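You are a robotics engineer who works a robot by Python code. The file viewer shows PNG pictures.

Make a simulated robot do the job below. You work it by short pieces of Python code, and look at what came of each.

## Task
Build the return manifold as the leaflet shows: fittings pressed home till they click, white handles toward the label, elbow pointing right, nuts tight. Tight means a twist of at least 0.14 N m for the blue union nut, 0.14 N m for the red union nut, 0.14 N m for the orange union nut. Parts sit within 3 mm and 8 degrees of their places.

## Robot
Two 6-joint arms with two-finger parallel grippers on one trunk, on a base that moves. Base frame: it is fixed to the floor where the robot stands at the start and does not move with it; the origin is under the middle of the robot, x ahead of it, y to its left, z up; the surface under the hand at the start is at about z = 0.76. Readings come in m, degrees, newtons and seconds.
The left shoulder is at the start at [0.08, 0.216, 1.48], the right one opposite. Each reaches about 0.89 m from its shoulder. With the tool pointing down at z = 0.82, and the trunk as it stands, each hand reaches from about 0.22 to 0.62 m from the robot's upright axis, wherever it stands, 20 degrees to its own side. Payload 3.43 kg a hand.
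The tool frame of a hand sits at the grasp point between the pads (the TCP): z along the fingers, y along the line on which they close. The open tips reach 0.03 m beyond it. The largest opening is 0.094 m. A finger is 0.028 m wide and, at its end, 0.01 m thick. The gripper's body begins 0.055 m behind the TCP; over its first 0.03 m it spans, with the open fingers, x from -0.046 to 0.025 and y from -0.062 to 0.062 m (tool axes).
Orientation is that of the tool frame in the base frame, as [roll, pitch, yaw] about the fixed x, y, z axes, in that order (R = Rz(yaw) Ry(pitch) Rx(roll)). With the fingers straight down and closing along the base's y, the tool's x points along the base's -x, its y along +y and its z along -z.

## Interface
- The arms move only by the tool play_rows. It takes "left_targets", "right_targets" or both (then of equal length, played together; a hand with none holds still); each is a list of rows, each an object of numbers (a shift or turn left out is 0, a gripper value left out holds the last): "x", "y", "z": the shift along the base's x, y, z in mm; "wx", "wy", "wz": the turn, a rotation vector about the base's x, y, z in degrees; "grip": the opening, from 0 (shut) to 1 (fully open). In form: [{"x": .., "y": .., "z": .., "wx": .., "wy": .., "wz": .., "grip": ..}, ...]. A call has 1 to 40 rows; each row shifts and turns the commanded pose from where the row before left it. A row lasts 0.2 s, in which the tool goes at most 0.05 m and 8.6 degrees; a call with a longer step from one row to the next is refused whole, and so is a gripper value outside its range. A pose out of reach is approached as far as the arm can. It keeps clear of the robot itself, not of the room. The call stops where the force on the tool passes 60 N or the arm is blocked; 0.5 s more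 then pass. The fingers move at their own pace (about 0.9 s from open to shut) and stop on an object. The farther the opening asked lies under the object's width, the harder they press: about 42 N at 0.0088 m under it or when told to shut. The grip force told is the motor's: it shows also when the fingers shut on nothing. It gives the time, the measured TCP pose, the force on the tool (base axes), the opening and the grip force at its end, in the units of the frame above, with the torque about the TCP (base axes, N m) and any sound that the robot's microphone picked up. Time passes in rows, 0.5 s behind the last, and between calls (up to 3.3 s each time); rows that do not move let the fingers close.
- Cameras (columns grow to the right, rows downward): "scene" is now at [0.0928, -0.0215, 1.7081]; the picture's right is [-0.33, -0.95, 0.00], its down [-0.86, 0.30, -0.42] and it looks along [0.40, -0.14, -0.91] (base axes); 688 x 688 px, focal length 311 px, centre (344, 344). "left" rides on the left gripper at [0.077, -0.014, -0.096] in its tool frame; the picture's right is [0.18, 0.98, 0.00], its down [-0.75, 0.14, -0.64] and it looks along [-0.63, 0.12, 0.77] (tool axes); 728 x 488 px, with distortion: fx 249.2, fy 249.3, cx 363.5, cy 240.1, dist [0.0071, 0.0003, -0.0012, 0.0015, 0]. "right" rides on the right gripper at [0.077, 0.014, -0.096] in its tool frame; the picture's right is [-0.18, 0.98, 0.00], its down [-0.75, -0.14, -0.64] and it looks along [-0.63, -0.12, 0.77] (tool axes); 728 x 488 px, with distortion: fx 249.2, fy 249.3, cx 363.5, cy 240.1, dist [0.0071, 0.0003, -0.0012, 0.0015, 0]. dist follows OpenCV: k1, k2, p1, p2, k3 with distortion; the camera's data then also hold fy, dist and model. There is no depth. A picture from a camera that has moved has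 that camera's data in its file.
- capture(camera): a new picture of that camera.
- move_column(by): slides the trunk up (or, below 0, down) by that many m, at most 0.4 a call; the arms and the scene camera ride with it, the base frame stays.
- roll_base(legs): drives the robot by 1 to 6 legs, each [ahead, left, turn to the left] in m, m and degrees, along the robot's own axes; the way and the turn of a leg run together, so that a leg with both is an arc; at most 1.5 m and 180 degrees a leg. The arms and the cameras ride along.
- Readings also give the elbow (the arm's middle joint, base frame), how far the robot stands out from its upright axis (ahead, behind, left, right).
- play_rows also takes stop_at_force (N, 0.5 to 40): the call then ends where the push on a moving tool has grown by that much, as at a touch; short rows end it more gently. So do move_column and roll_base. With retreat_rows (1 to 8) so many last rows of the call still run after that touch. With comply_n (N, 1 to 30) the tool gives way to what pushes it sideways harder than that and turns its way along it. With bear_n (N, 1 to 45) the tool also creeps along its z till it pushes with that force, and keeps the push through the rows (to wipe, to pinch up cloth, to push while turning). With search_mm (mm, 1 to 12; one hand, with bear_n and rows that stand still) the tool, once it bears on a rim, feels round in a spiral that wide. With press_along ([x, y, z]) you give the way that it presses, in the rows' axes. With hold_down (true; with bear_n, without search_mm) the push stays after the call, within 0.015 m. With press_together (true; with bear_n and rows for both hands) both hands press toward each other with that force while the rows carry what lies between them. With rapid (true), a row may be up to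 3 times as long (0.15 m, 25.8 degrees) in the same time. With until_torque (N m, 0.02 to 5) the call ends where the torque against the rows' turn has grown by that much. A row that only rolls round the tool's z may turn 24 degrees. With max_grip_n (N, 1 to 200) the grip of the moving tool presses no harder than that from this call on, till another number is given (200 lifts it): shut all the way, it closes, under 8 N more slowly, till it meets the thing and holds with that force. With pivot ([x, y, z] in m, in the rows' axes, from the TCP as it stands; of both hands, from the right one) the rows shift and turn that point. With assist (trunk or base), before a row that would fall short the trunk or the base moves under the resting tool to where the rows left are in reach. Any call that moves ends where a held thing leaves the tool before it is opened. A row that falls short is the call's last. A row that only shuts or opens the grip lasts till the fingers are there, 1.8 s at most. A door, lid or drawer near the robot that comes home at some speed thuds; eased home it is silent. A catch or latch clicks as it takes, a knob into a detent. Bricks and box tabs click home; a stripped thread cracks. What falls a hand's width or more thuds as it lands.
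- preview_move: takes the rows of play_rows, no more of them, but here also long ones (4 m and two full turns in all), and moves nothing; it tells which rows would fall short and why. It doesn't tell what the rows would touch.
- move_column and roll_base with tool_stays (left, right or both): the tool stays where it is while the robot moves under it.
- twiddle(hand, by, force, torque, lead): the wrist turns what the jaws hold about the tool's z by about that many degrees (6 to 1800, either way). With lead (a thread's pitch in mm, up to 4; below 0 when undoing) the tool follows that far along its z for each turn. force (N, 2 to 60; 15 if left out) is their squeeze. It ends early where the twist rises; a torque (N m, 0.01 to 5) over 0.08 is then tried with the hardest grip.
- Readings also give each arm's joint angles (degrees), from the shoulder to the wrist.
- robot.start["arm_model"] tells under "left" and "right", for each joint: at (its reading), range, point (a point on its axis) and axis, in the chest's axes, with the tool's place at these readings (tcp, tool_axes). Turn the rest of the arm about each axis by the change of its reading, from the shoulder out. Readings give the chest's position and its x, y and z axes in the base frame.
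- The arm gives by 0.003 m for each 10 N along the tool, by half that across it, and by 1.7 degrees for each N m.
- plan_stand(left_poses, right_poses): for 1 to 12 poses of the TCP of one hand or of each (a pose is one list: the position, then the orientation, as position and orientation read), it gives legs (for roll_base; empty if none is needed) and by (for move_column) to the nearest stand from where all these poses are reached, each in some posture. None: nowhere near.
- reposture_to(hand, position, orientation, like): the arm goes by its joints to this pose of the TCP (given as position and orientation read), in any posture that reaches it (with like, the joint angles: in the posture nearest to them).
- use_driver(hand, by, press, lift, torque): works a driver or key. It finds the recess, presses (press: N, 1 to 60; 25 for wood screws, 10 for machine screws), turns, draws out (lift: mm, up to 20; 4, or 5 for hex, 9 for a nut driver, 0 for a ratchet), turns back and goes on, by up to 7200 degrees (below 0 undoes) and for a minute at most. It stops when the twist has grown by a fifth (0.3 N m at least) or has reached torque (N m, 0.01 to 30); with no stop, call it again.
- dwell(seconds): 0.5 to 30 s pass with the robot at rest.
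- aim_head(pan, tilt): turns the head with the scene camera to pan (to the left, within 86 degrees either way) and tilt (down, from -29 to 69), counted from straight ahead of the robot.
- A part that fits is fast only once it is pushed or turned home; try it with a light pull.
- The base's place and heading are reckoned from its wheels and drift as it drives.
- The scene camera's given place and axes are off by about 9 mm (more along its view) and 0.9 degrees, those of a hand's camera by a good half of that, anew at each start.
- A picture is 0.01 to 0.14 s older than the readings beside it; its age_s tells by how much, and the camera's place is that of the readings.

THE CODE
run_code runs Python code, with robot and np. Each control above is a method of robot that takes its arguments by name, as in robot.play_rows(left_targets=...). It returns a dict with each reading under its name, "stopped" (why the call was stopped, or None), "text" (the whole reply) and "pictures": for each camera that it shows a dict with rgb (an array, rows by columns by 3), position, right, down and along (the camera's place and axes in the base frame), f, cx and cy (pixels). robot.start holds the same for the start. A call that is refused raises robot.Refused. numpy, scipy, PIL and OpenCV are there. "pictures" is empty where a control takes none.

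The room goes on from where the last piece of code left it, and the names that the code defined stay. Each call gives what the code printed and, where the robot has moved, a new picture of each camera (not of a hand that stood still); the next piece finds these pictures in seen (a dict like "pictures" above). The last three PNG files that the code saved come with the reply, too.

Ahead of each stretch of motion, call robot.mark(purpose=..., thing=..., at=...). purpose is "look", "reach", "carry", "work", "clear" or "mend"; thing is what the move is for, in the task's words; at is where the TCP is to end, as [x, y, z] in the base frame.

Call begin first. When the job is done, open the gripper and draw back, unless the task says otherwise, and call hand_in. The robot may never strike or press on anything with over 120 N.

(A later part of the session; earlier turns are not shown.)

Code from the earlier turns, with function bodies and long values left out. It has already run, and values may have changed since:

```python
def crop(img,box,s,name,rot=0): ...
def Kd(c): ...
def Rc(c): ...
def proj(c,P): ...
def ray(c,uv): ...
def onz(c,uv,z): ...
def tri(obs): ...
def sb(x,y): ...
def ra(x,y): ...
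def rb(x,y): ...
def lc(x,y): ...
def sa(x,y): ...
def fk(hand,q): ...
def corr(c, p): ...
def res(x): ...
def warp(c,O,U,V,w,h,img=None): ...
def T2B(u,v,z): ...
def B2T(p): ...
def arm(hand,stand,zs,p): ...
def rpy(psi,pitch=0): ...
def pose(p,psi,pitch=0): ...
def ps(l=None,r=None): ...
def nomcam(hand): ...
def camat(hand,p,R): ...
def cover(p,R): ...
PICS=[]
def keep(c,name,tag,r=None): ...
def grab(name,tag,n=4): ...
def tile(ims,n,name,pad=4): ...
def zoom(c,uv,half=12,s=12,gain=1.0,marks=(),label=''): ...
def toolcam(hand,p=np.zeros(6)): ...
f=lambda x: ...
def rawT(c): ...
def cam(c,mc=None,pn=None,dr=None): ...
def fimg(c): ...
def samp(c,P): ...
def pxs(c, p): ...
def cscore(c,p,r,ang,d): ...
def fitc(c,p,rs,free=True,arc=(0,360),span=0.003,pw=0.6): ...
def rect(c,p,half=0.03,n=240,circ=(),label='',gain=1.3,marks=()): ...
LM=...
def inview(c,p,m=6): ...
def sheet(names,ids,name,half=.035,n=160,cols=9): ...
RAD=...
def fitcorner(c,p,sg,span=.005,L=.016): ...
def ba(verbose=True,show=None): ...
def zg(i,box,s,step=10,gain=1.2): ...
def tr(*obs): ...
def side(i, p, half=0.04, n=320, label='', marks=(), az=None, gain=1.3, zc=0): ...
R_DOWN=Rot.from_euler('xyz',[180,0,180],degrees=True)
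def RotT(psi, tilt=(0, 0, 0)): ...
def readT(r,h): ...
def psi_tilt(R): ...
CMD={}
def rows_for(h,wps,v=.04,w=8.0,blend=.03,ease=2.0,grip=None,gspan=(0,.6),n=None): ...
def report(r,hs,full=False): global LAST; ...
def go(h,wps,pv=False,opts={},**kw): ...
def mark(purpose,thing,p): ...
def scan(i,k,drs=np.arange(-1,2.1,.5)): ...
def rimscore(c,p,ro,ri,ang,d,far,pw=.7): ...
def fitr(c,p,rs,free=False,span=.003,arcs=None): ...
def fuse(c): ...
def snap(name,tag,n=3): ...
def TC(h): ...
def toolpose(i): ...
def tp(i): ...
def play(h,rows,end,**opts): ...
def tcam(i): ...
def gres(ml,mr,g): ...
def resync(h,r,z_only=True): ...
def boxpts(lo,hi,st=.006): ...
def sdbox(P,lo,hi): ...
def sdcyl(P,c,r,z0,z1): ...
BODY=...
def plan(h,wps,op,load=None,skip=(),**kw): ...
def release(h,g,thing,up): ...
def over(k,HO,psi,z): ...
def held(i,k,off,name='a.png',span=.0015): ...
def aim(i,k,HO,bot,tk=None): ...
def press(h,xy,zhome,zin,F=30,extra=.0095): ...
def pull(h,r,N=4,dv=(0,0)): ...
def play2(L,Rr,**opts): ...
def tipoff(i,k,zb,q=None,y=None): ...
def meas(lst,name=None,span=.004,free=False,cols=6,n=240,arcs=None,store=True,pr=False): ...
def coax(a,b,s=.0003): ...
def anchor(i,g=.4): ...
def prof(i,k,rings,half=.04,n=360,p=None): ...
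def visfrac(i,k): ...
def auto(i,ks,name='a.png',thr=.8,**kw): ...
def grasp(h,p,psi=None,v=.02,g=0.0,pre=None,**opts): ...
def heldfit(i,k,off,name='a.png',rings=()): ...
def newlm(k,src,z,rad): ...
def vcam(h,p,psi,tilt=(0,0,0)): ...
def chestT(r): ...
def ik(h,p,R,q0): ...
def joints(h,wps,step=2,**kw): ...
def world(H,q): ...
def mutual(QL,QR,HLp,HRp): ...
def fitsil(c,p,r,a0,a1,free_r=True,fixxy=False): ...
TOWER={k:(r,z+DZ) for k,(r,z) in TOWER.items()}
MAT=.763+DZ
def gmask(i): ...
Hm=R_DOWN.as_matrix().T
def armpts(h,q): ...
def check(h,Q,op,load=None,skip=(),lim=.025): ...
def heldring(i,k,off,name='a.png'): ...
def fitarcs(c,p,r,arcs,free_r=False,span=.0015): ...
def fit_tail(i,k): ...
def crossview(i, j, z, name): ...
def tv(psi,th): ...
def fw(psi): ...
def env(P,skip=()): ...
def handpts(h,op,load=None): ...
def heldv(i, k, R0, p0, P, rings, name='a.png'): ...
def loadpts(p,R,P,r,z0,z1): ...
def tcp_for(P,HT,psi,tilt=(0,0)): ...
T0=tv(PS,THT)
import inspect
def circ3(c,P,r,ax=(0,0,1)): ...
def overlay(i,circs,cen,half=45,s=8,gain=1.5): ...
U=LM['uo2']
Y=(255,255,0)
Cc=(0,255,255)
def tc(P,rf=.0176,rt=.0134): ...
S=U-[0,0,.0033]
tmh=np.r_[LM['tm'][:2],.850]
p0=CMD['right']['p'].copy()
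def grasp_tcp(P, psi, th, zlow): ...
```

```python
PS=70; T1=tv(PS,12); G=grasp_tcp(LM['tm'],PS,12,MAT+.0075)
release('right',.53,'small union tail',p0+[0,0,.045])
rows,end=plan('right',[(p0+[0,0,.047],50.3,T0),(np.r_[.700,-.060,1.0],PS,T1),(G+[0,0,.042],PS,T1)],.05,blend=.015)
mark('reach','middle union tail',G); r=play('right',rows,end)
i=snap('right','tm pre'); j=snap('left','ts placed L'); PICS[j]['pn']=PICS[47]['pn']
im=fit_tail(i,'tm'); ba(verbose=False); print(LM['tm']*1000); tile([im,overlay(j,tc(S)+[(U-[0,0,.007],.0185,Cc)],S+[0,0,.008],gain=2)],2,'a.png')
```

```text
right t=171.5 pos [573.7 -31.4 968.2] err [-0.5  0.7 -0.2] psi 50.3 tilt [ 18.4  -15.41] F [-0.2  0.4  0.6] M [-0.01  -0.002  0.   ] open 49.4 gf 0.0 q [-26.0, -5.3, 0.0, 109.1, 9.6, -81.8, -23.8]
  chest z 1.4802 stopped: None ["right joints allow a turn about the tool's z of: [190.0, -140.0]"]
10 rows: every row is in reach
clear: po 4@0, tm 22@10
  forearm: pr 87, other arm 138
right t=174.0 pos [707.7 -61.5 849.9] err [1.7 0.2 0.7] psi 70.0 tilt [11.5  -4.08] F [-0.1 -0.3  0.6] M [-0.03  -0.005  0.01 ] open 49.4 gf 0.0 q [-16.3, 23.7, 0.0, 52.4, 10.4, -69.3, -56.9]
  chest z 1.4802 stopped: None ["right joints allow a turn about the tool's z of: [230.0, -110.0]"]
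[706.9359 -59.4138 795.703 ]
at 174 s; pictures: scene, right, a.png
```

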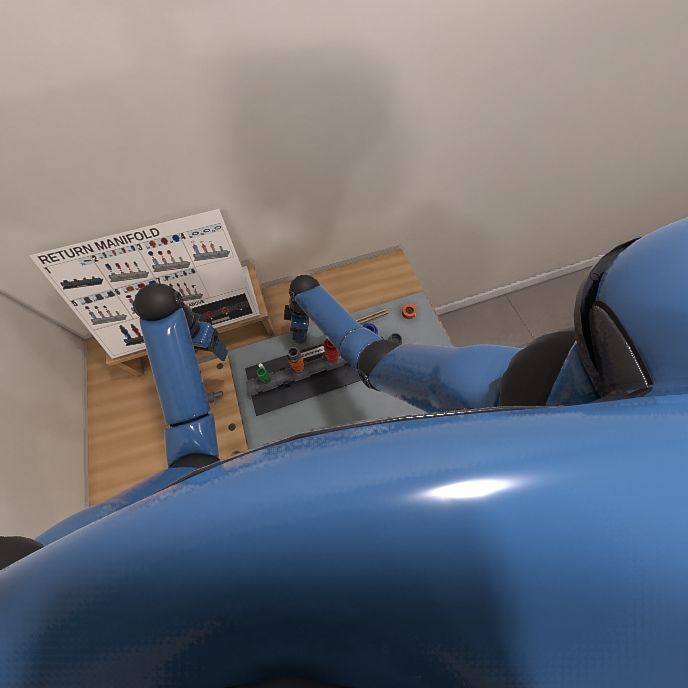

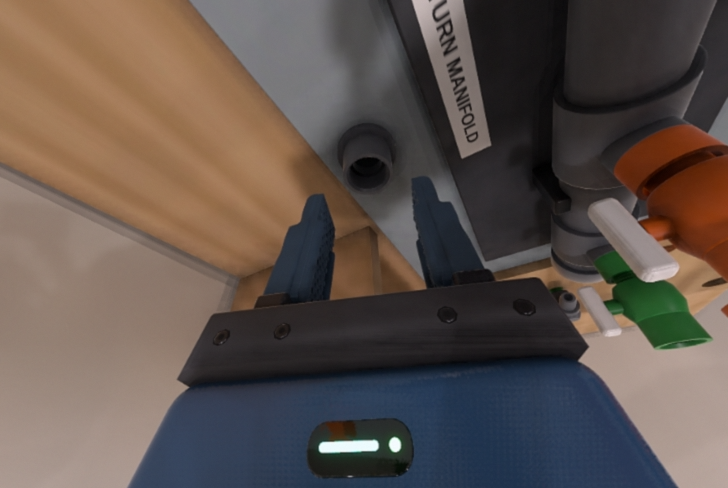

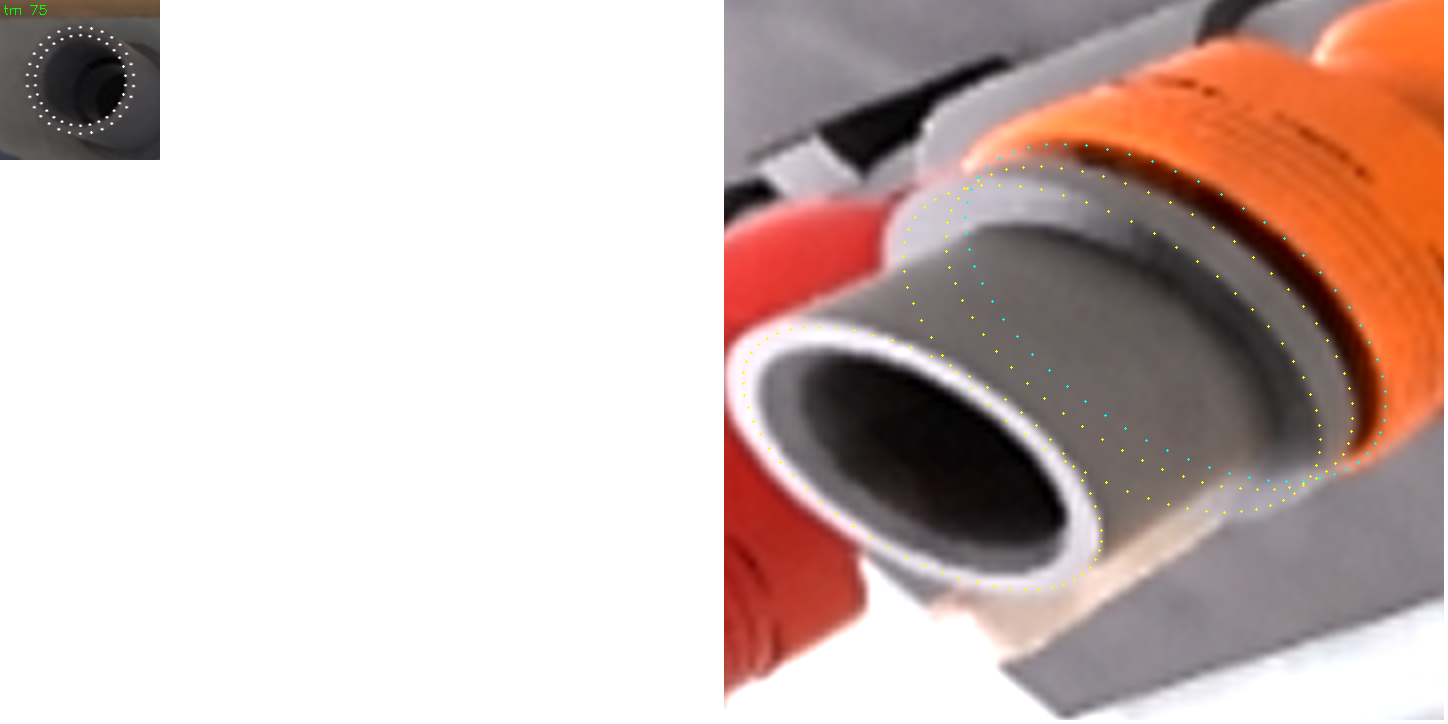

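```python
print(toolpose(i)[0]*1000, PICS[i]['cmd']['p']*1000)
anchor(i,.4); G=grasp_tcp(LM['tm'],PS,12,MAT+.0075)
rows,end,Q=rows_for('right',[(G,PS,T1)],v=.02,ease=1.5); end['g']=0
r=play('right',rows+[{},{'grip':0}],end,max_grip_n=20)
ig=snap('right','tm gripped')
im=fit_tail(ig,'tm'); 
p,R=toolpose(ig); print(p*1000)
def tc(P,rf=.0176,rt=.0134): return [(P,rf,Y),(P+[0,0,.005],rf,Y),(P+[0,0,.028],rt,Y)]
P=np.r_[LM['tm'][:2],MAT]
tile([im,overlay(ig,tc(P,.0203,.0159),P+[0,0,.012],half=55,s=7,gain=2.5)],2,'a.png')
```

```text
[706.4803 -61.9005 850.5256] [706.0705 -61.7378 849.1704]
right t=176.8 pos [705.8 -61.2 807.6] err [-0.3  0.5  0.4] psi 70.0 tilt [11.53 -3.98] F [-0.3  0.7 -0.8] M [-0.008 -0.011  0.02 ] open 32.6 gf 20.9 q [-16.3, 29.7, 0.0, 33.7, 11.7, -56.8, -59.6]
  chest z 1.4802 stopped: None ["right joints allow a turn about the tool's z of: [230.0, -110.0]"]
[705.8205 -61.1852 807.3144]
at 177 s; pictures: scene, right, a.png
```

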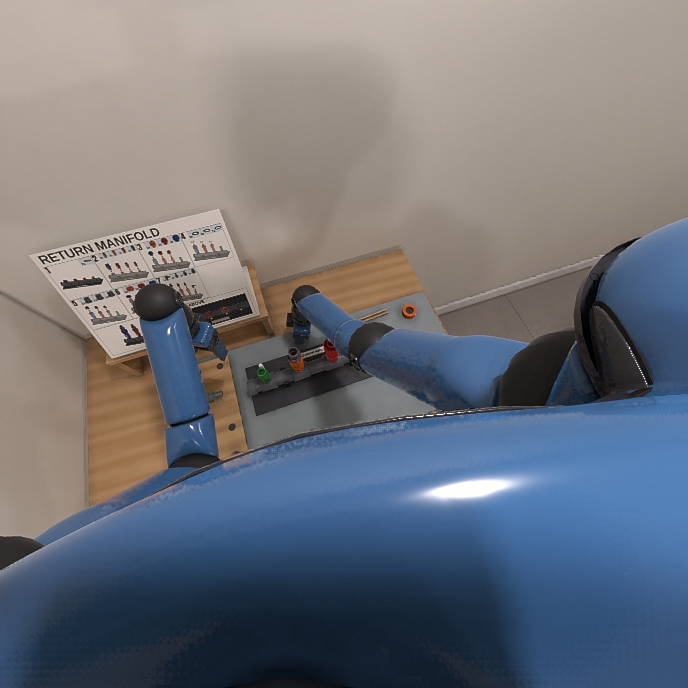

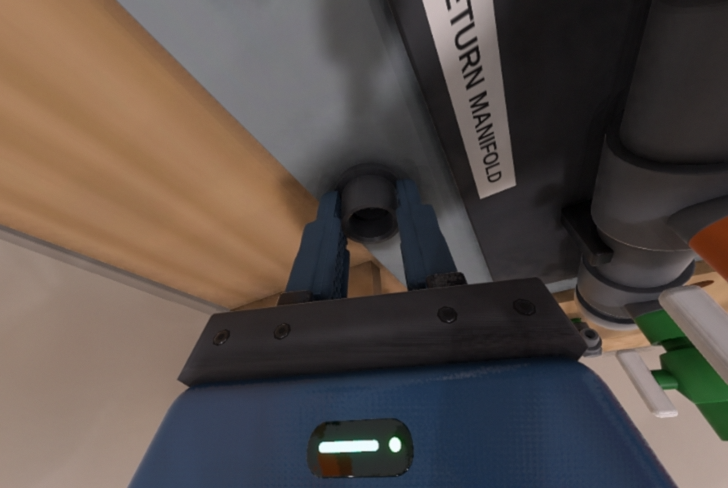

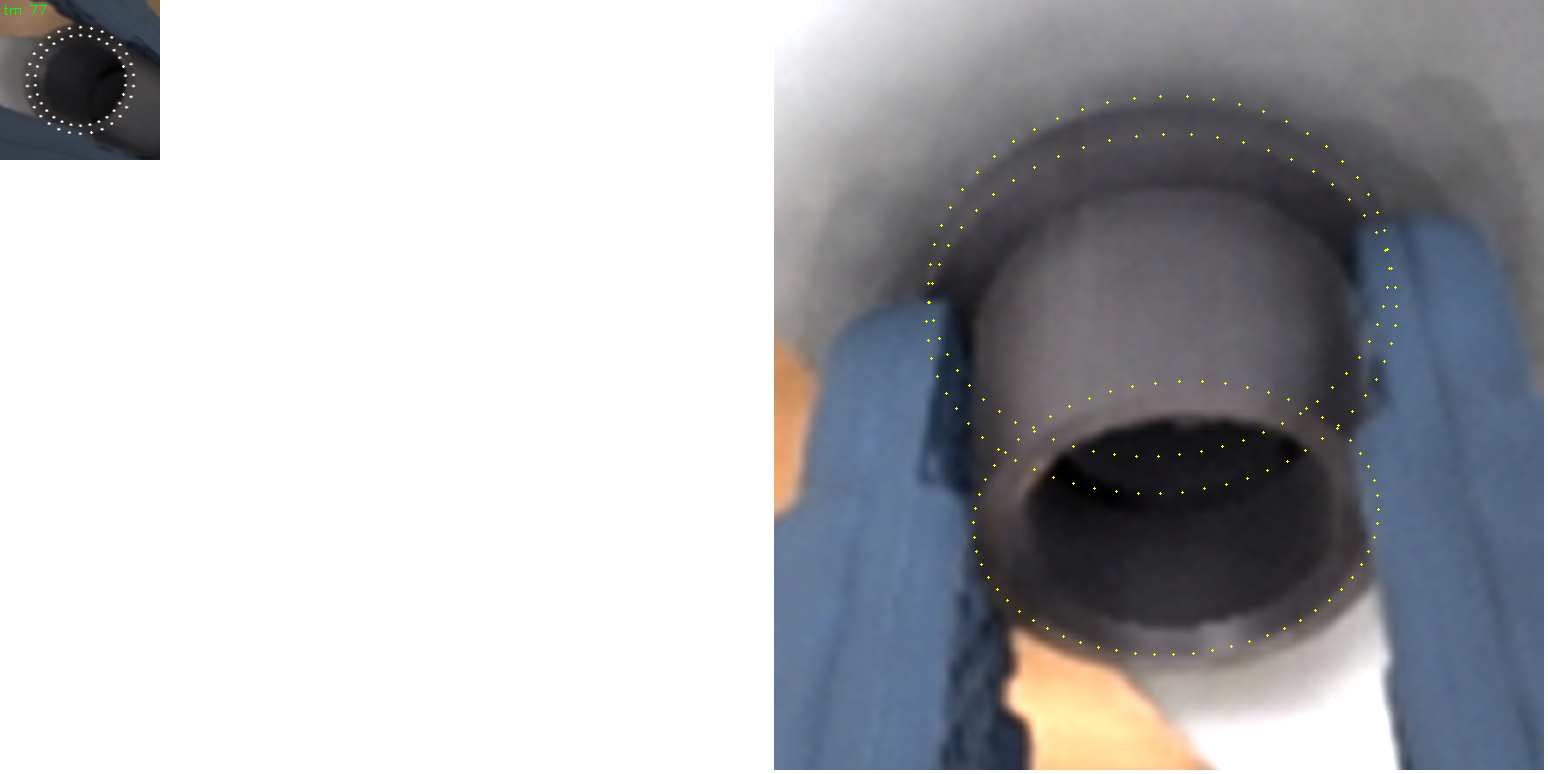

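```python
ba(verbose=False); p,R=toolpose(ig); Rh=R@R_DOWN.as_matrix().T; P=np.r_[LM['tm'][:2],MAT]; HT=Rh.T@(P-p); print(p*1000,LM['tm']*1000,HT*1000)
tile([overlay(ig,tc(P,.0203,.0159),P+[0,0,.012],half=55,s=7,gain=2.5)],2,'a.png')
BODY.pop('tm',None)
U=LM['ur2']; hov=tcp_for(U+[0,0,.006],HT,PS,T1[:2]); print(hov*1000)
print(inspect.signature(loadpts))
p0=CMD['right']['p'].copy()
rows,end=plan('right',[(p0+[0,0,.10],PS,T1),(np.r_[.690,-.080,hov[2]+.012],PS,T1),(hov+[0.004,0.002,.012],PS,T1),(hov,PS,T1)],.033,blend=.025)
rows_,end_,Q=rows_for('right',[(p0+[0,0,.10],PS,T1),(np.r_[.690,-.080,hov[2]+.012],PS,T1),(hov+[0.004,0.002,.012],PS,T1),(hov,PS,T1)],blend=.025)
print(type(Q),len(Q),Q[0])
```

```text
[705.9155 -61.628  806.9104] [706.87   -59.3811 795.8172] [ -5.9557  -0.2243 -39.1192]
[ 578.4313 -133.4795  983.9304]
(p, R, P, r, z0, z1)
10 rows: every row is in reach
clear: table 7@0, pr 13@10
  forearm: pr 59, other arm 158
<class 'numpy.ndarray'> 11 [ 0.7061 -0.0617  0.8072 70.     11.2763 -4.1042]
at 177 s; pictures: scene, a.png
```

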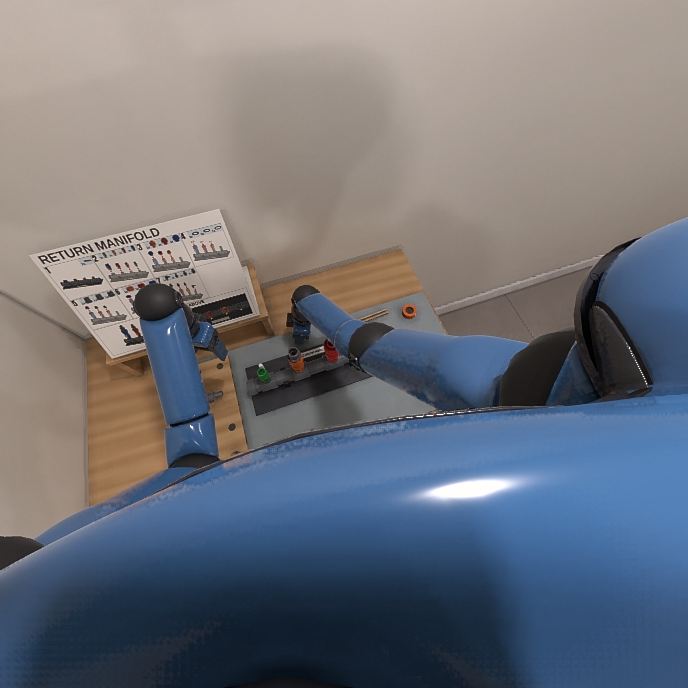

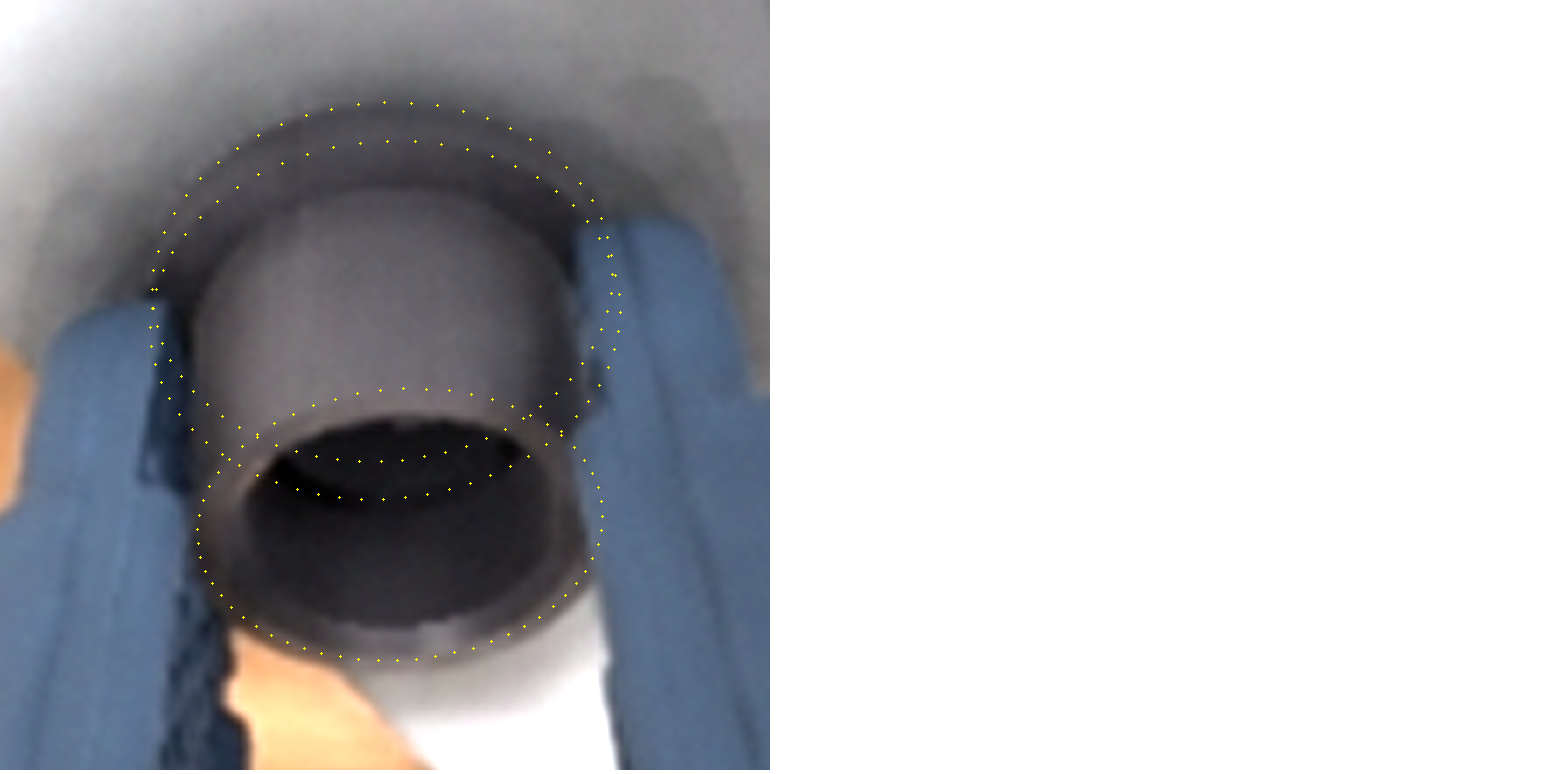

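```python
def loadclear(Q,HT,r,skip=()):
    Qi=np.vstack([Q[k]+(Q[k+1]-Q[k])*s for k in range(len(Q)-1) for s in (0,.25,.5,.75)]+[Q[-1]]); out={}
    for n,q in enumerate(Qi):
        B=q[:3]+(RotT(q[3],[q[4],q[5],0]).as_matrix()@Hm)@HT
        for k,(rr,top) in TOWER.items():
            dh=np.linalg.norm(B[:2]-LM[k][:2])-rr-r; dz=B[2]-top; d=np.hypot(max(dh,0),max(dz,0)) if max(dh,dz)>0 else max(dh,dz)
            if k not in out or d<out[k][0]: out[k]=(d,n/4)
        for k,rr in BODY.items():
            if k in skip: continue
            dh=np.linalg.norm(B[:2]-LM[k][:2])-rr-r; dz=B[2]-LM[k][2]; d=np.hypot(max(dh,0),max(dz,0)) if max(dh,dz)>0 else max(dh,dz)
            if k not in out or d<out[k][0]: out[k]=(d,n/4)
    print('load:',', '.join(f'{k} {v[0]*1000:.0f}@{v[1]}' for k,v in out.items() if v[0]<.04)); return min(v[0] for v in out.values())
m=loadclear(Q,HT,.021)
if m>.004:
    mark('carry','middle union tail',hov-[0,0,.009]); r=play('right',rows,end)
    i=snap('right','tm hover'); j=snap('left','tm hover L'); PICS[j]['pn']=PICS[47]['pn']
    if 'to2' not in LM: newlm('to2','uo2',LM['uo2'][2]-.0033+.0285,RAD['ts'])
    meas([(j,'to2')],'c.png',n=180,pr=True,span=.003)
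    auto(i,['to2','wg','bo','br'],'b.png'); ba(verbose=False)
    p,R=toolpose(i); Rh=R@R_DOWN.as_matrix().T; B=p+Rh@HT; U=LM['ur2']; print('bottom',B*1000,'target',U*1000,(U-B)*1000)
    circs=tc(B,.0203,.0159)+[(U-[0,0,.007],.021,Cc)]
    tile([overlay(i,circs,B+[0,0,.005],half=50,s=7),overlay(j,circs,B+[0,0,.005],half=35,s=10)],2,'a.png')
```

```text
load: pr 7@10.0
right t=179.2 pos [ 580.2 -134.1  983.9] err [ 1.8 -0.6 -0. ] psi 70.0 tilt [11.53 -3.98] F [-0.2 -0.5  0.7] M [-0.02  -0.003 -0.03 ] open 32.5 gf 20.9 q [-10.6, -1.6, 0.0, 110.6, 10.7, -102.5, -56.6]
  chest z 1.4802 stopped: None ["right joints allow a turn about the tool's z of: [220.0, -110.0]"]
to2/79 [-0.8  0.2]
bo/78 [-0.2 -1.7]; br/78 [ 0.5 -1.6]
bottom [ 581.1165 -131.5036  945.0508] target [ 579.4105 -131.4017  938.4253] [-1.706   0.1019 -6.6255]
at 179 s; pictures: scene, right, c.png, b.png, a.png
```

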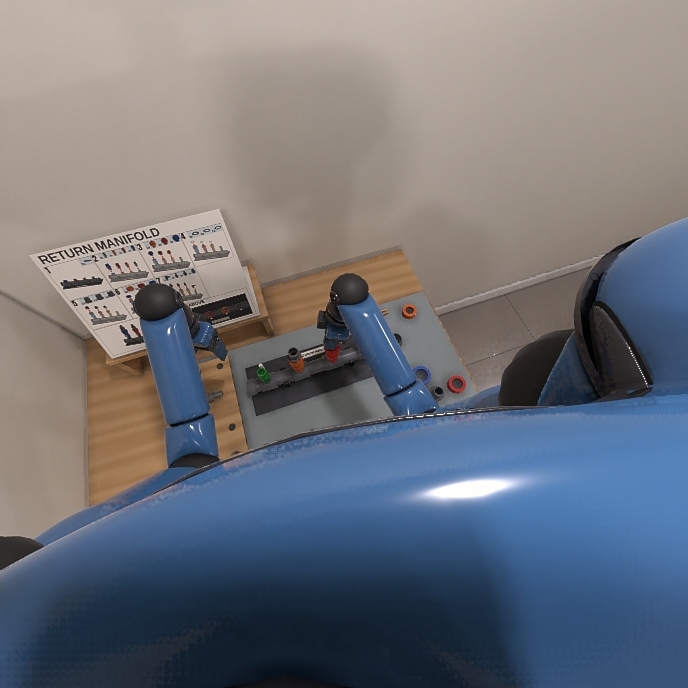

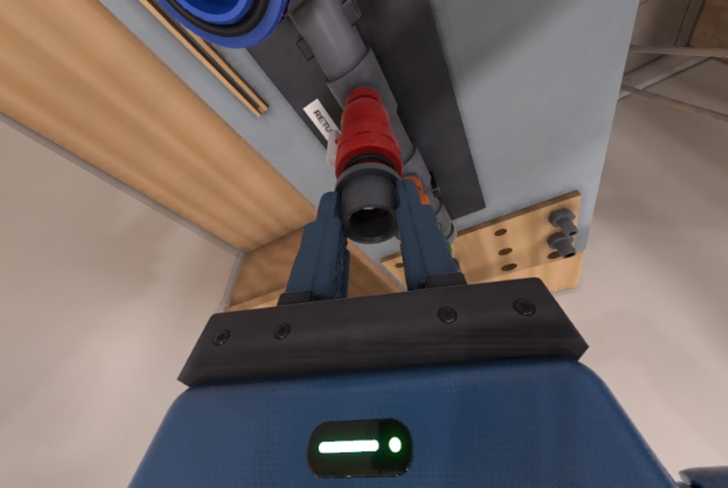

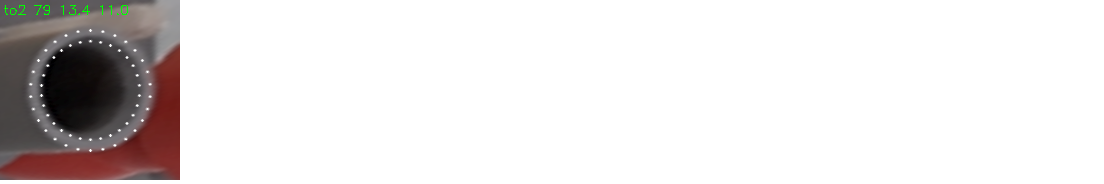

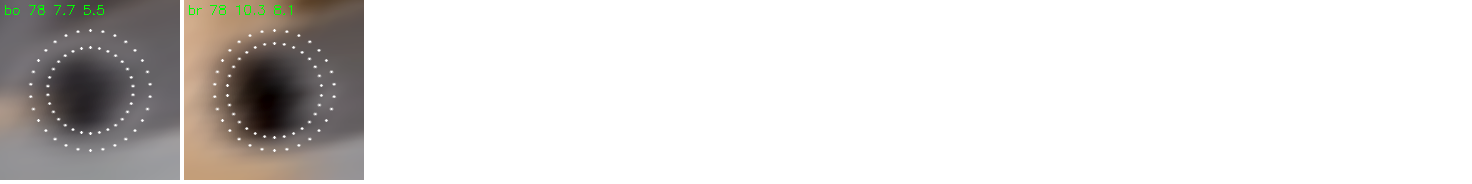

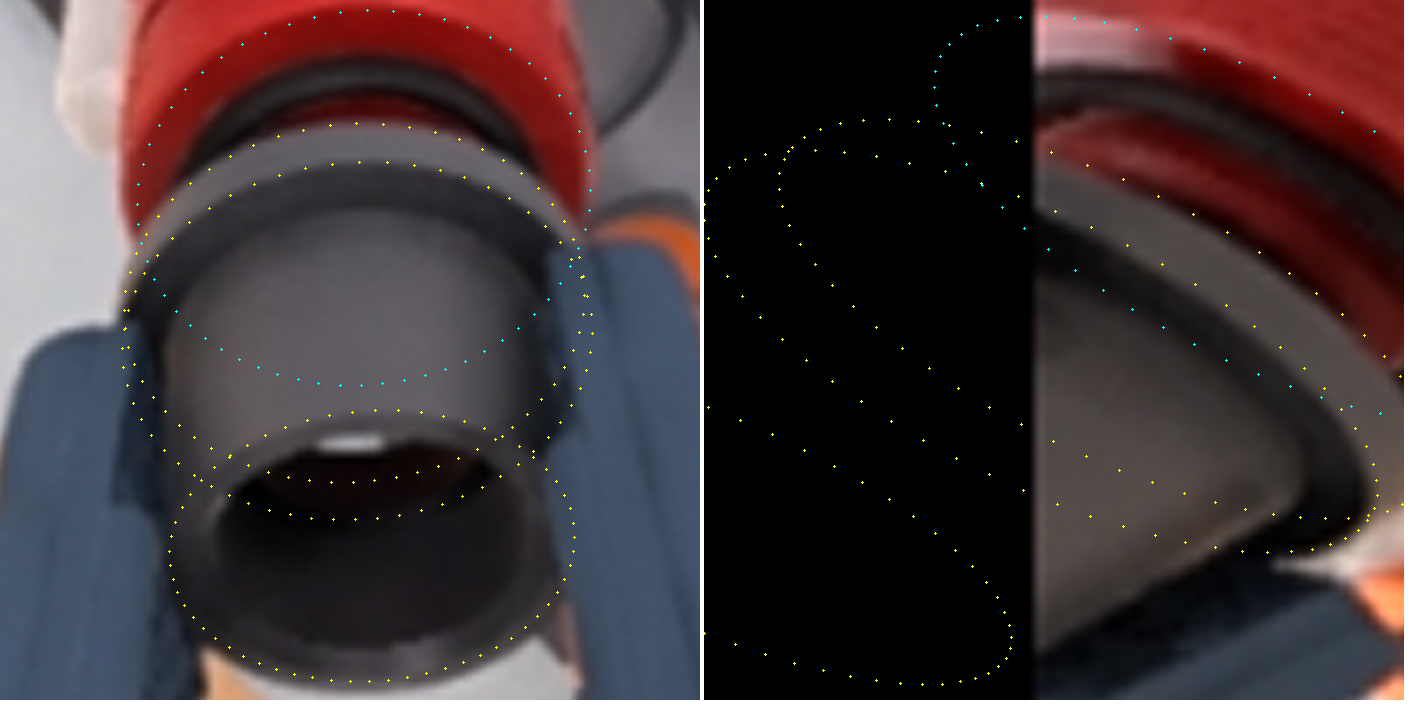

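```python
anchor(i,.5); d=U-B; d[0]+=.0002; tgt=p+[d[0],d[1],0]
print(tgt*1000, CMD['right']['p']*1000)
zs=p[2]+d[2]-.0033
mark('carry','middle union tail',np.r_[tgt[:2],zs])
r=go('right',[(np.r_[tgt[:2],p[2]-.003],PS,T1),(np.r_[tgt[:2],zs-.0018],PS,T1)],v=.004,blend=.002,ease=1,opts=dict(stop_at_force=3))
print('zs',zs)
i2=snap('right','tm seated'); j2=snap('left','tm seated L'); PICS[j2]['pn']=PICS[47]['pn']
S=U-[0,0,.0033]
circs=tc(S,.0203,.0159)+[(U-[0,0,.007],.0217,Cc)]
tile([overlay(i2,circs,S+[0,0,.005],half=50,s=7,gain=2),overlay(j2,circs,S+[0,0,.005],half=35,s=10,gain=2)],2,'a.png')
```

```text
[ 578.6403 -133.7177  984.5416] [ 579.2888 -133.6496  984.236 ]
right t=180.9 pos [ 577.  -133.2  972.1] err [-1.6  0.5 -0.7] psi 69.9 tilt [11.4  -4.06] F [-0.2 -0.   0.3] M [0. 0. 0.] open 32.5 gf 20.3 q [-10.6, -2.2, 0.0, 109.1, 10.6, -100.5, -56.9]
  chest z 1.4802 stopped: stopped in row 4 (right hand): the force on the tool changed by as much as was asked; the commanded pose now lies on the row's line, as far along as the tool got ["right joints allow a turn about the tool's z of: [220.0, -110.0]", "stopped in row 4 (right hand): the force on the tool changed by as much as was asked; the commanded pose now lies on the row's line, as far along as the tool got"]
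zs 0.9746161177136347
at 181 s; pictures: scene, right, a.png
```

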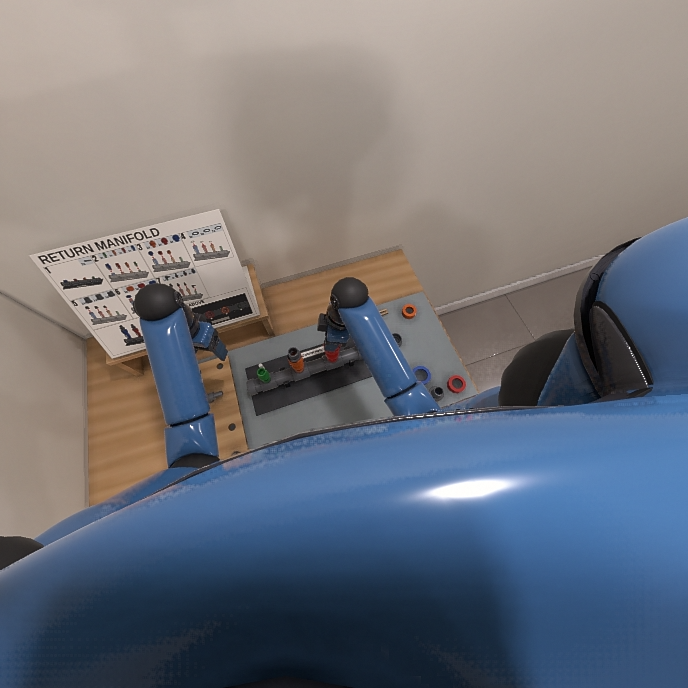

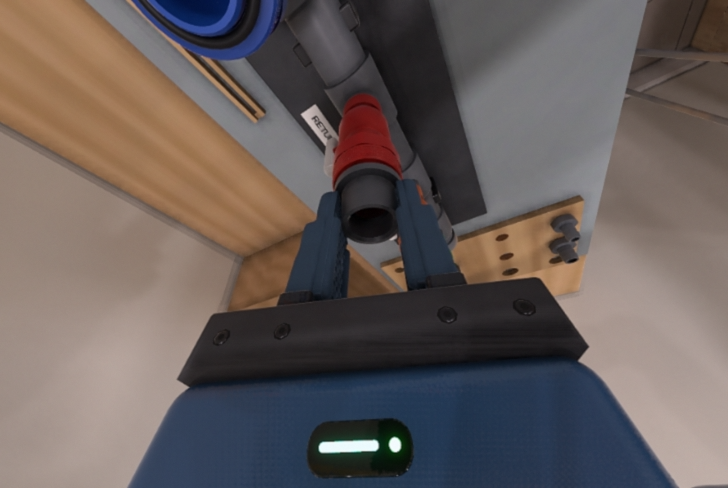

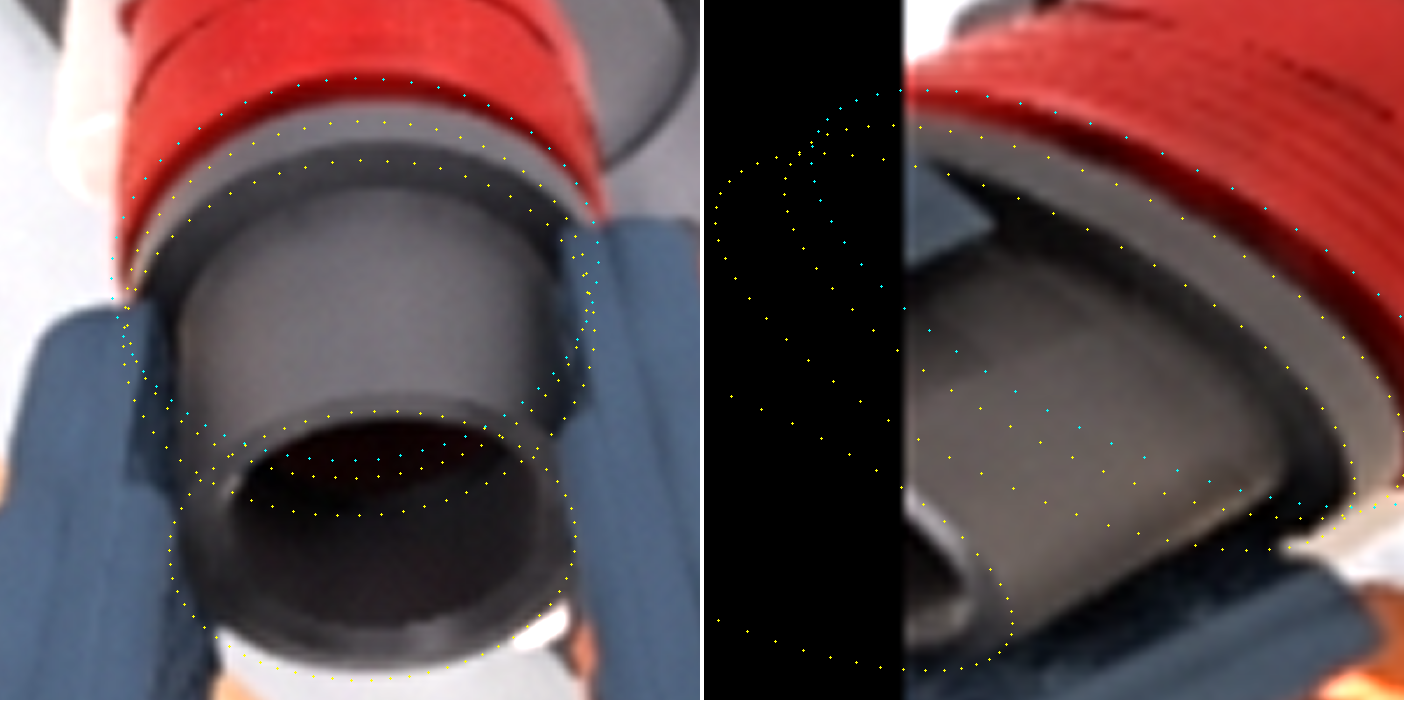

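```python
CMD['right']['p'][2]=.9725
TOWER['pr']=(.023,.963); p0=CMD['right']['p'].copy(); Z3=(0,0,0)
G=grasp_tcp(LM['tl'],80,0,MAT+.0075); print(G*1000)
wps=[(p0+[0,0,.042],PS,T1),(np.r_[.587,-.345,1.008],80,Z3),(G+[0,0,.042],80,Z3)]
rows,end=plan('right',wps+[(G,80,Z3)],.058,skip=('tl',),blend=.02)
```

```text
[ 588.4153 -347.3029  804.9152]
14 rows: every row is in reach
clear: pr 6@1.5, table 7@14, pipe 12@12.5
  forearm: pb 52, other arm 232
at 181 s; pictures: scene
```

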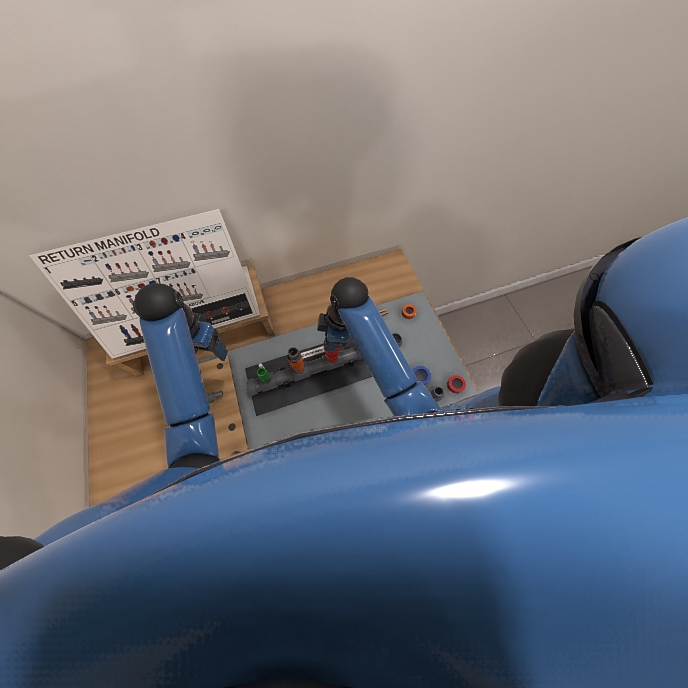

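```python
G=grasp_tcp(LM['tl'],90,0,MAT+.0075)
release('right',.61,'middle union tail',p0+[0,0,.045])
wps=[(p0+[0,0,.045],PS,T1),(np.r_[.587,-.349,1.008],90,Z3),(G+[0,0,.045],90,Z3)]
rows,end=plan('right',wps,.058,skip=('tl',),blend=.018)
mark('reach','large union tail',G); r=play('right',rows,end)
i=snap('right','tl pre'); j=snap('left','tm placed L'); PICS[j]['pn']=PICS[47]['pn']
im=fit_tail(i,'tl'); ba(verbose=False); print(LM['tl']*1000); P=np.r_[LM['tl'][:2],MAT]
tile([overlay(i,tc(P,.0239,.0195),P+[0,0,.012],half=50,s=7,gain=2),overlay(j,tc(S,.0203,.0159),S+[0,0,.008],gain=2,s=7,half=50)],2,'a.png')
```

```text
right t=181.9 pos [ 577.1 -133.2  971.7] err [-1.5  0.6 -0.8] psi 69.9 tilt [11.4  -4.06] F [-0.3  0.9  0.8] M [-0.02  -0.003 -0.02 ] open 57.2 gf 0.0 q [-10.6, -2.2, 0.0, 109.0, 10.6, -100.5, -56.9]
  chest z 1.4802 stopped: None ["right joints allow a turn about the tool's z of: [220.0, -110.0]"]
13 rows: every row is in reach
clear: pr 6@0, pipe 22@13
  forearm: pb 85, other arm 230
right t=185.0 pos [ 588.  -346.9  849.8] err [-0.1  0.4 -0.1] psi 89.9 tilt [-0.  -0.1] F [-0.2 -0.3  0.6] M [ 0.011 -0.008  0.02 ] open 57.2 gf 0.1 q [17.2, 3.7, 0.0, 81.1, 0.1, -84.9, -107.2]
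  chest z 1.4802 stopped: None ["right joints allow a turn about the tool's z of: [280.0, -60.0]"]
[ 588.0842 -349.0975  795.2531]
at 185 s; pictures: scene, right, a.png
```

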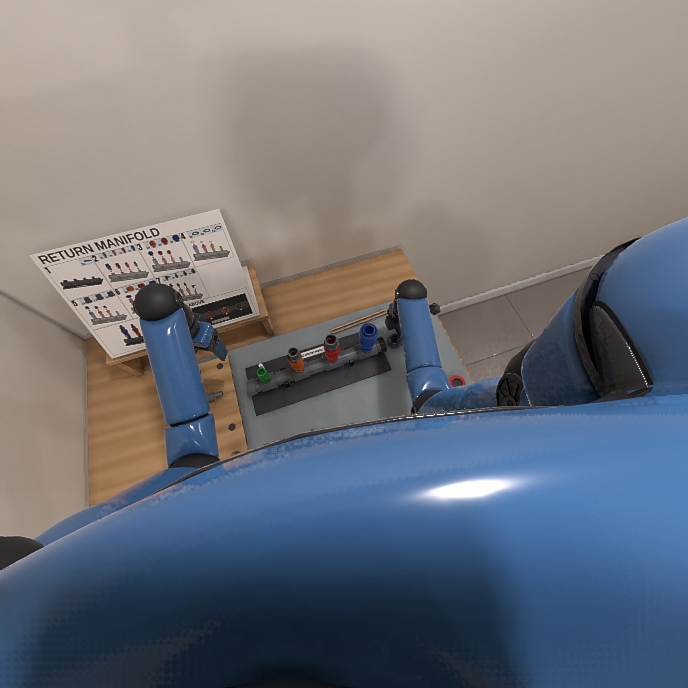

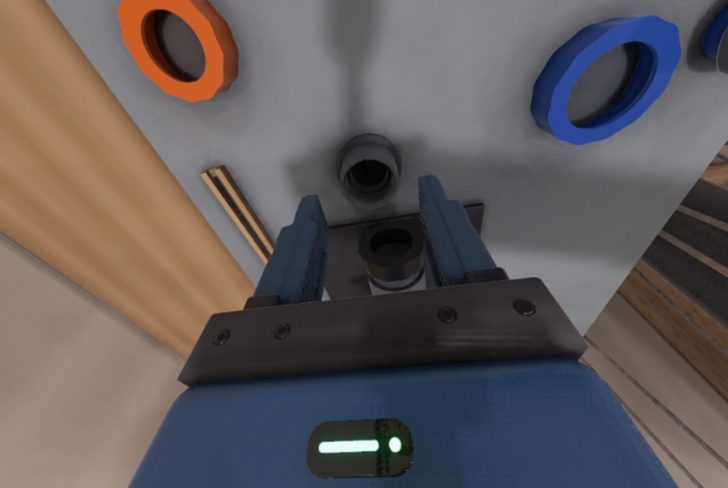

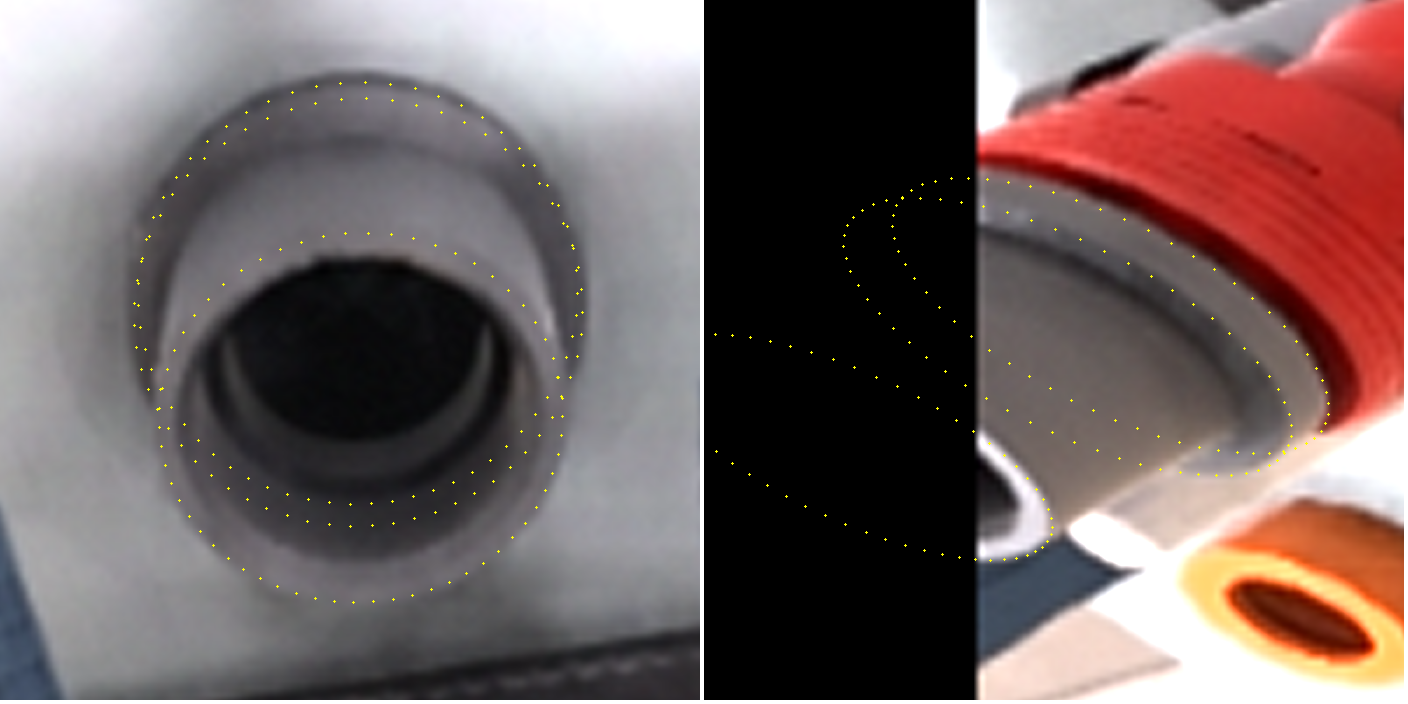

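```python
auto(i,['no','nb'],'b.png'); ba(verbose=False); anchor(i,.4); G=grasp_tcp(LM['tl'],90,0,MAT+.0075); print(toolpose(i)[0]*1000,G*1000)
rows,end,Q=rows_for('right',[(G,90,Z3)],v=.02,ease=1.5); end['g']=0
r=play('right',rows+[{},{'grip':0}],end,max_grip_n=20)
ig=snap('right','tl gripped')
im=fit_tail(ig,'tl'); ba(verbose=False); p,R=toolpose(ig); Rh=R@R_DOWN.as_matrix().T; P=np.r_[LM['tl'][:2],MAT]; HT=Rh.T@(P-p); print(p*1000,LM['tl']*1000,HT*1000)
tile([overlay(ig,tc(P,.0245,.0195),P+[0,0,.012],half=60,s=6,gain=2.5)],2,'a.png')
BODY.pop('tl',None)
U=LM['ub2']; PS=75; hov=tcp_for(U+[0,0,.006],HT,PS,(0,0)); print(hov*1000)
p0=CMD['right']['p'].copy()
wps=[(p0+[0,-.002,.07],90,Z3),(np.r_[.586,-.335,hov[2]+.012],PS+5,Z3),(hov+[0,-0.004,.012],PS,Z3),(hov,PS,Z3)]
rows,end=plan('right',wps,.04,blend=.025); _,_,Q=rows_for('right',wps,blend=.025); m=loadclear(Q,HT,.025)
```

```text
nb/82 [-0.2 -0.8]
[ 588.041  -346.6264  849.9926] [ 588.1045 -347.2003  804.9152]
right t=188.3 pos [ 585.9 -347.5  804. ] err [-2.2 -0.3 -0.9] psi 89.9 tilt [0. 0.] F [-0.7 -0.1  1. ] M [-0.013  0.018  0.02 ] open 39.4 gf 20.8 q [17.3, 5.7, 0.0, 70.2, 0.0, -76.1, -107.3]
  chest z 1.4802 stopped: None ["right joints allow a turn about the tool's z of: [280.0, -60.0]"]
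[ 587.4104 -347.316   804.8539] [ 587.94   -349.049   795.3693] [ -1.7962  -0.5467 -37.4355]
[ 579.3053 -239.6208  988.1355]
10 rows: every row is in reach
clear: table 7@0, pb 13@10, pipe 19@0
  forearm: pb 52, other arm 299
load: pb 6@10.0
at 188 s; pictures: scene, right, b.png, a.png
```

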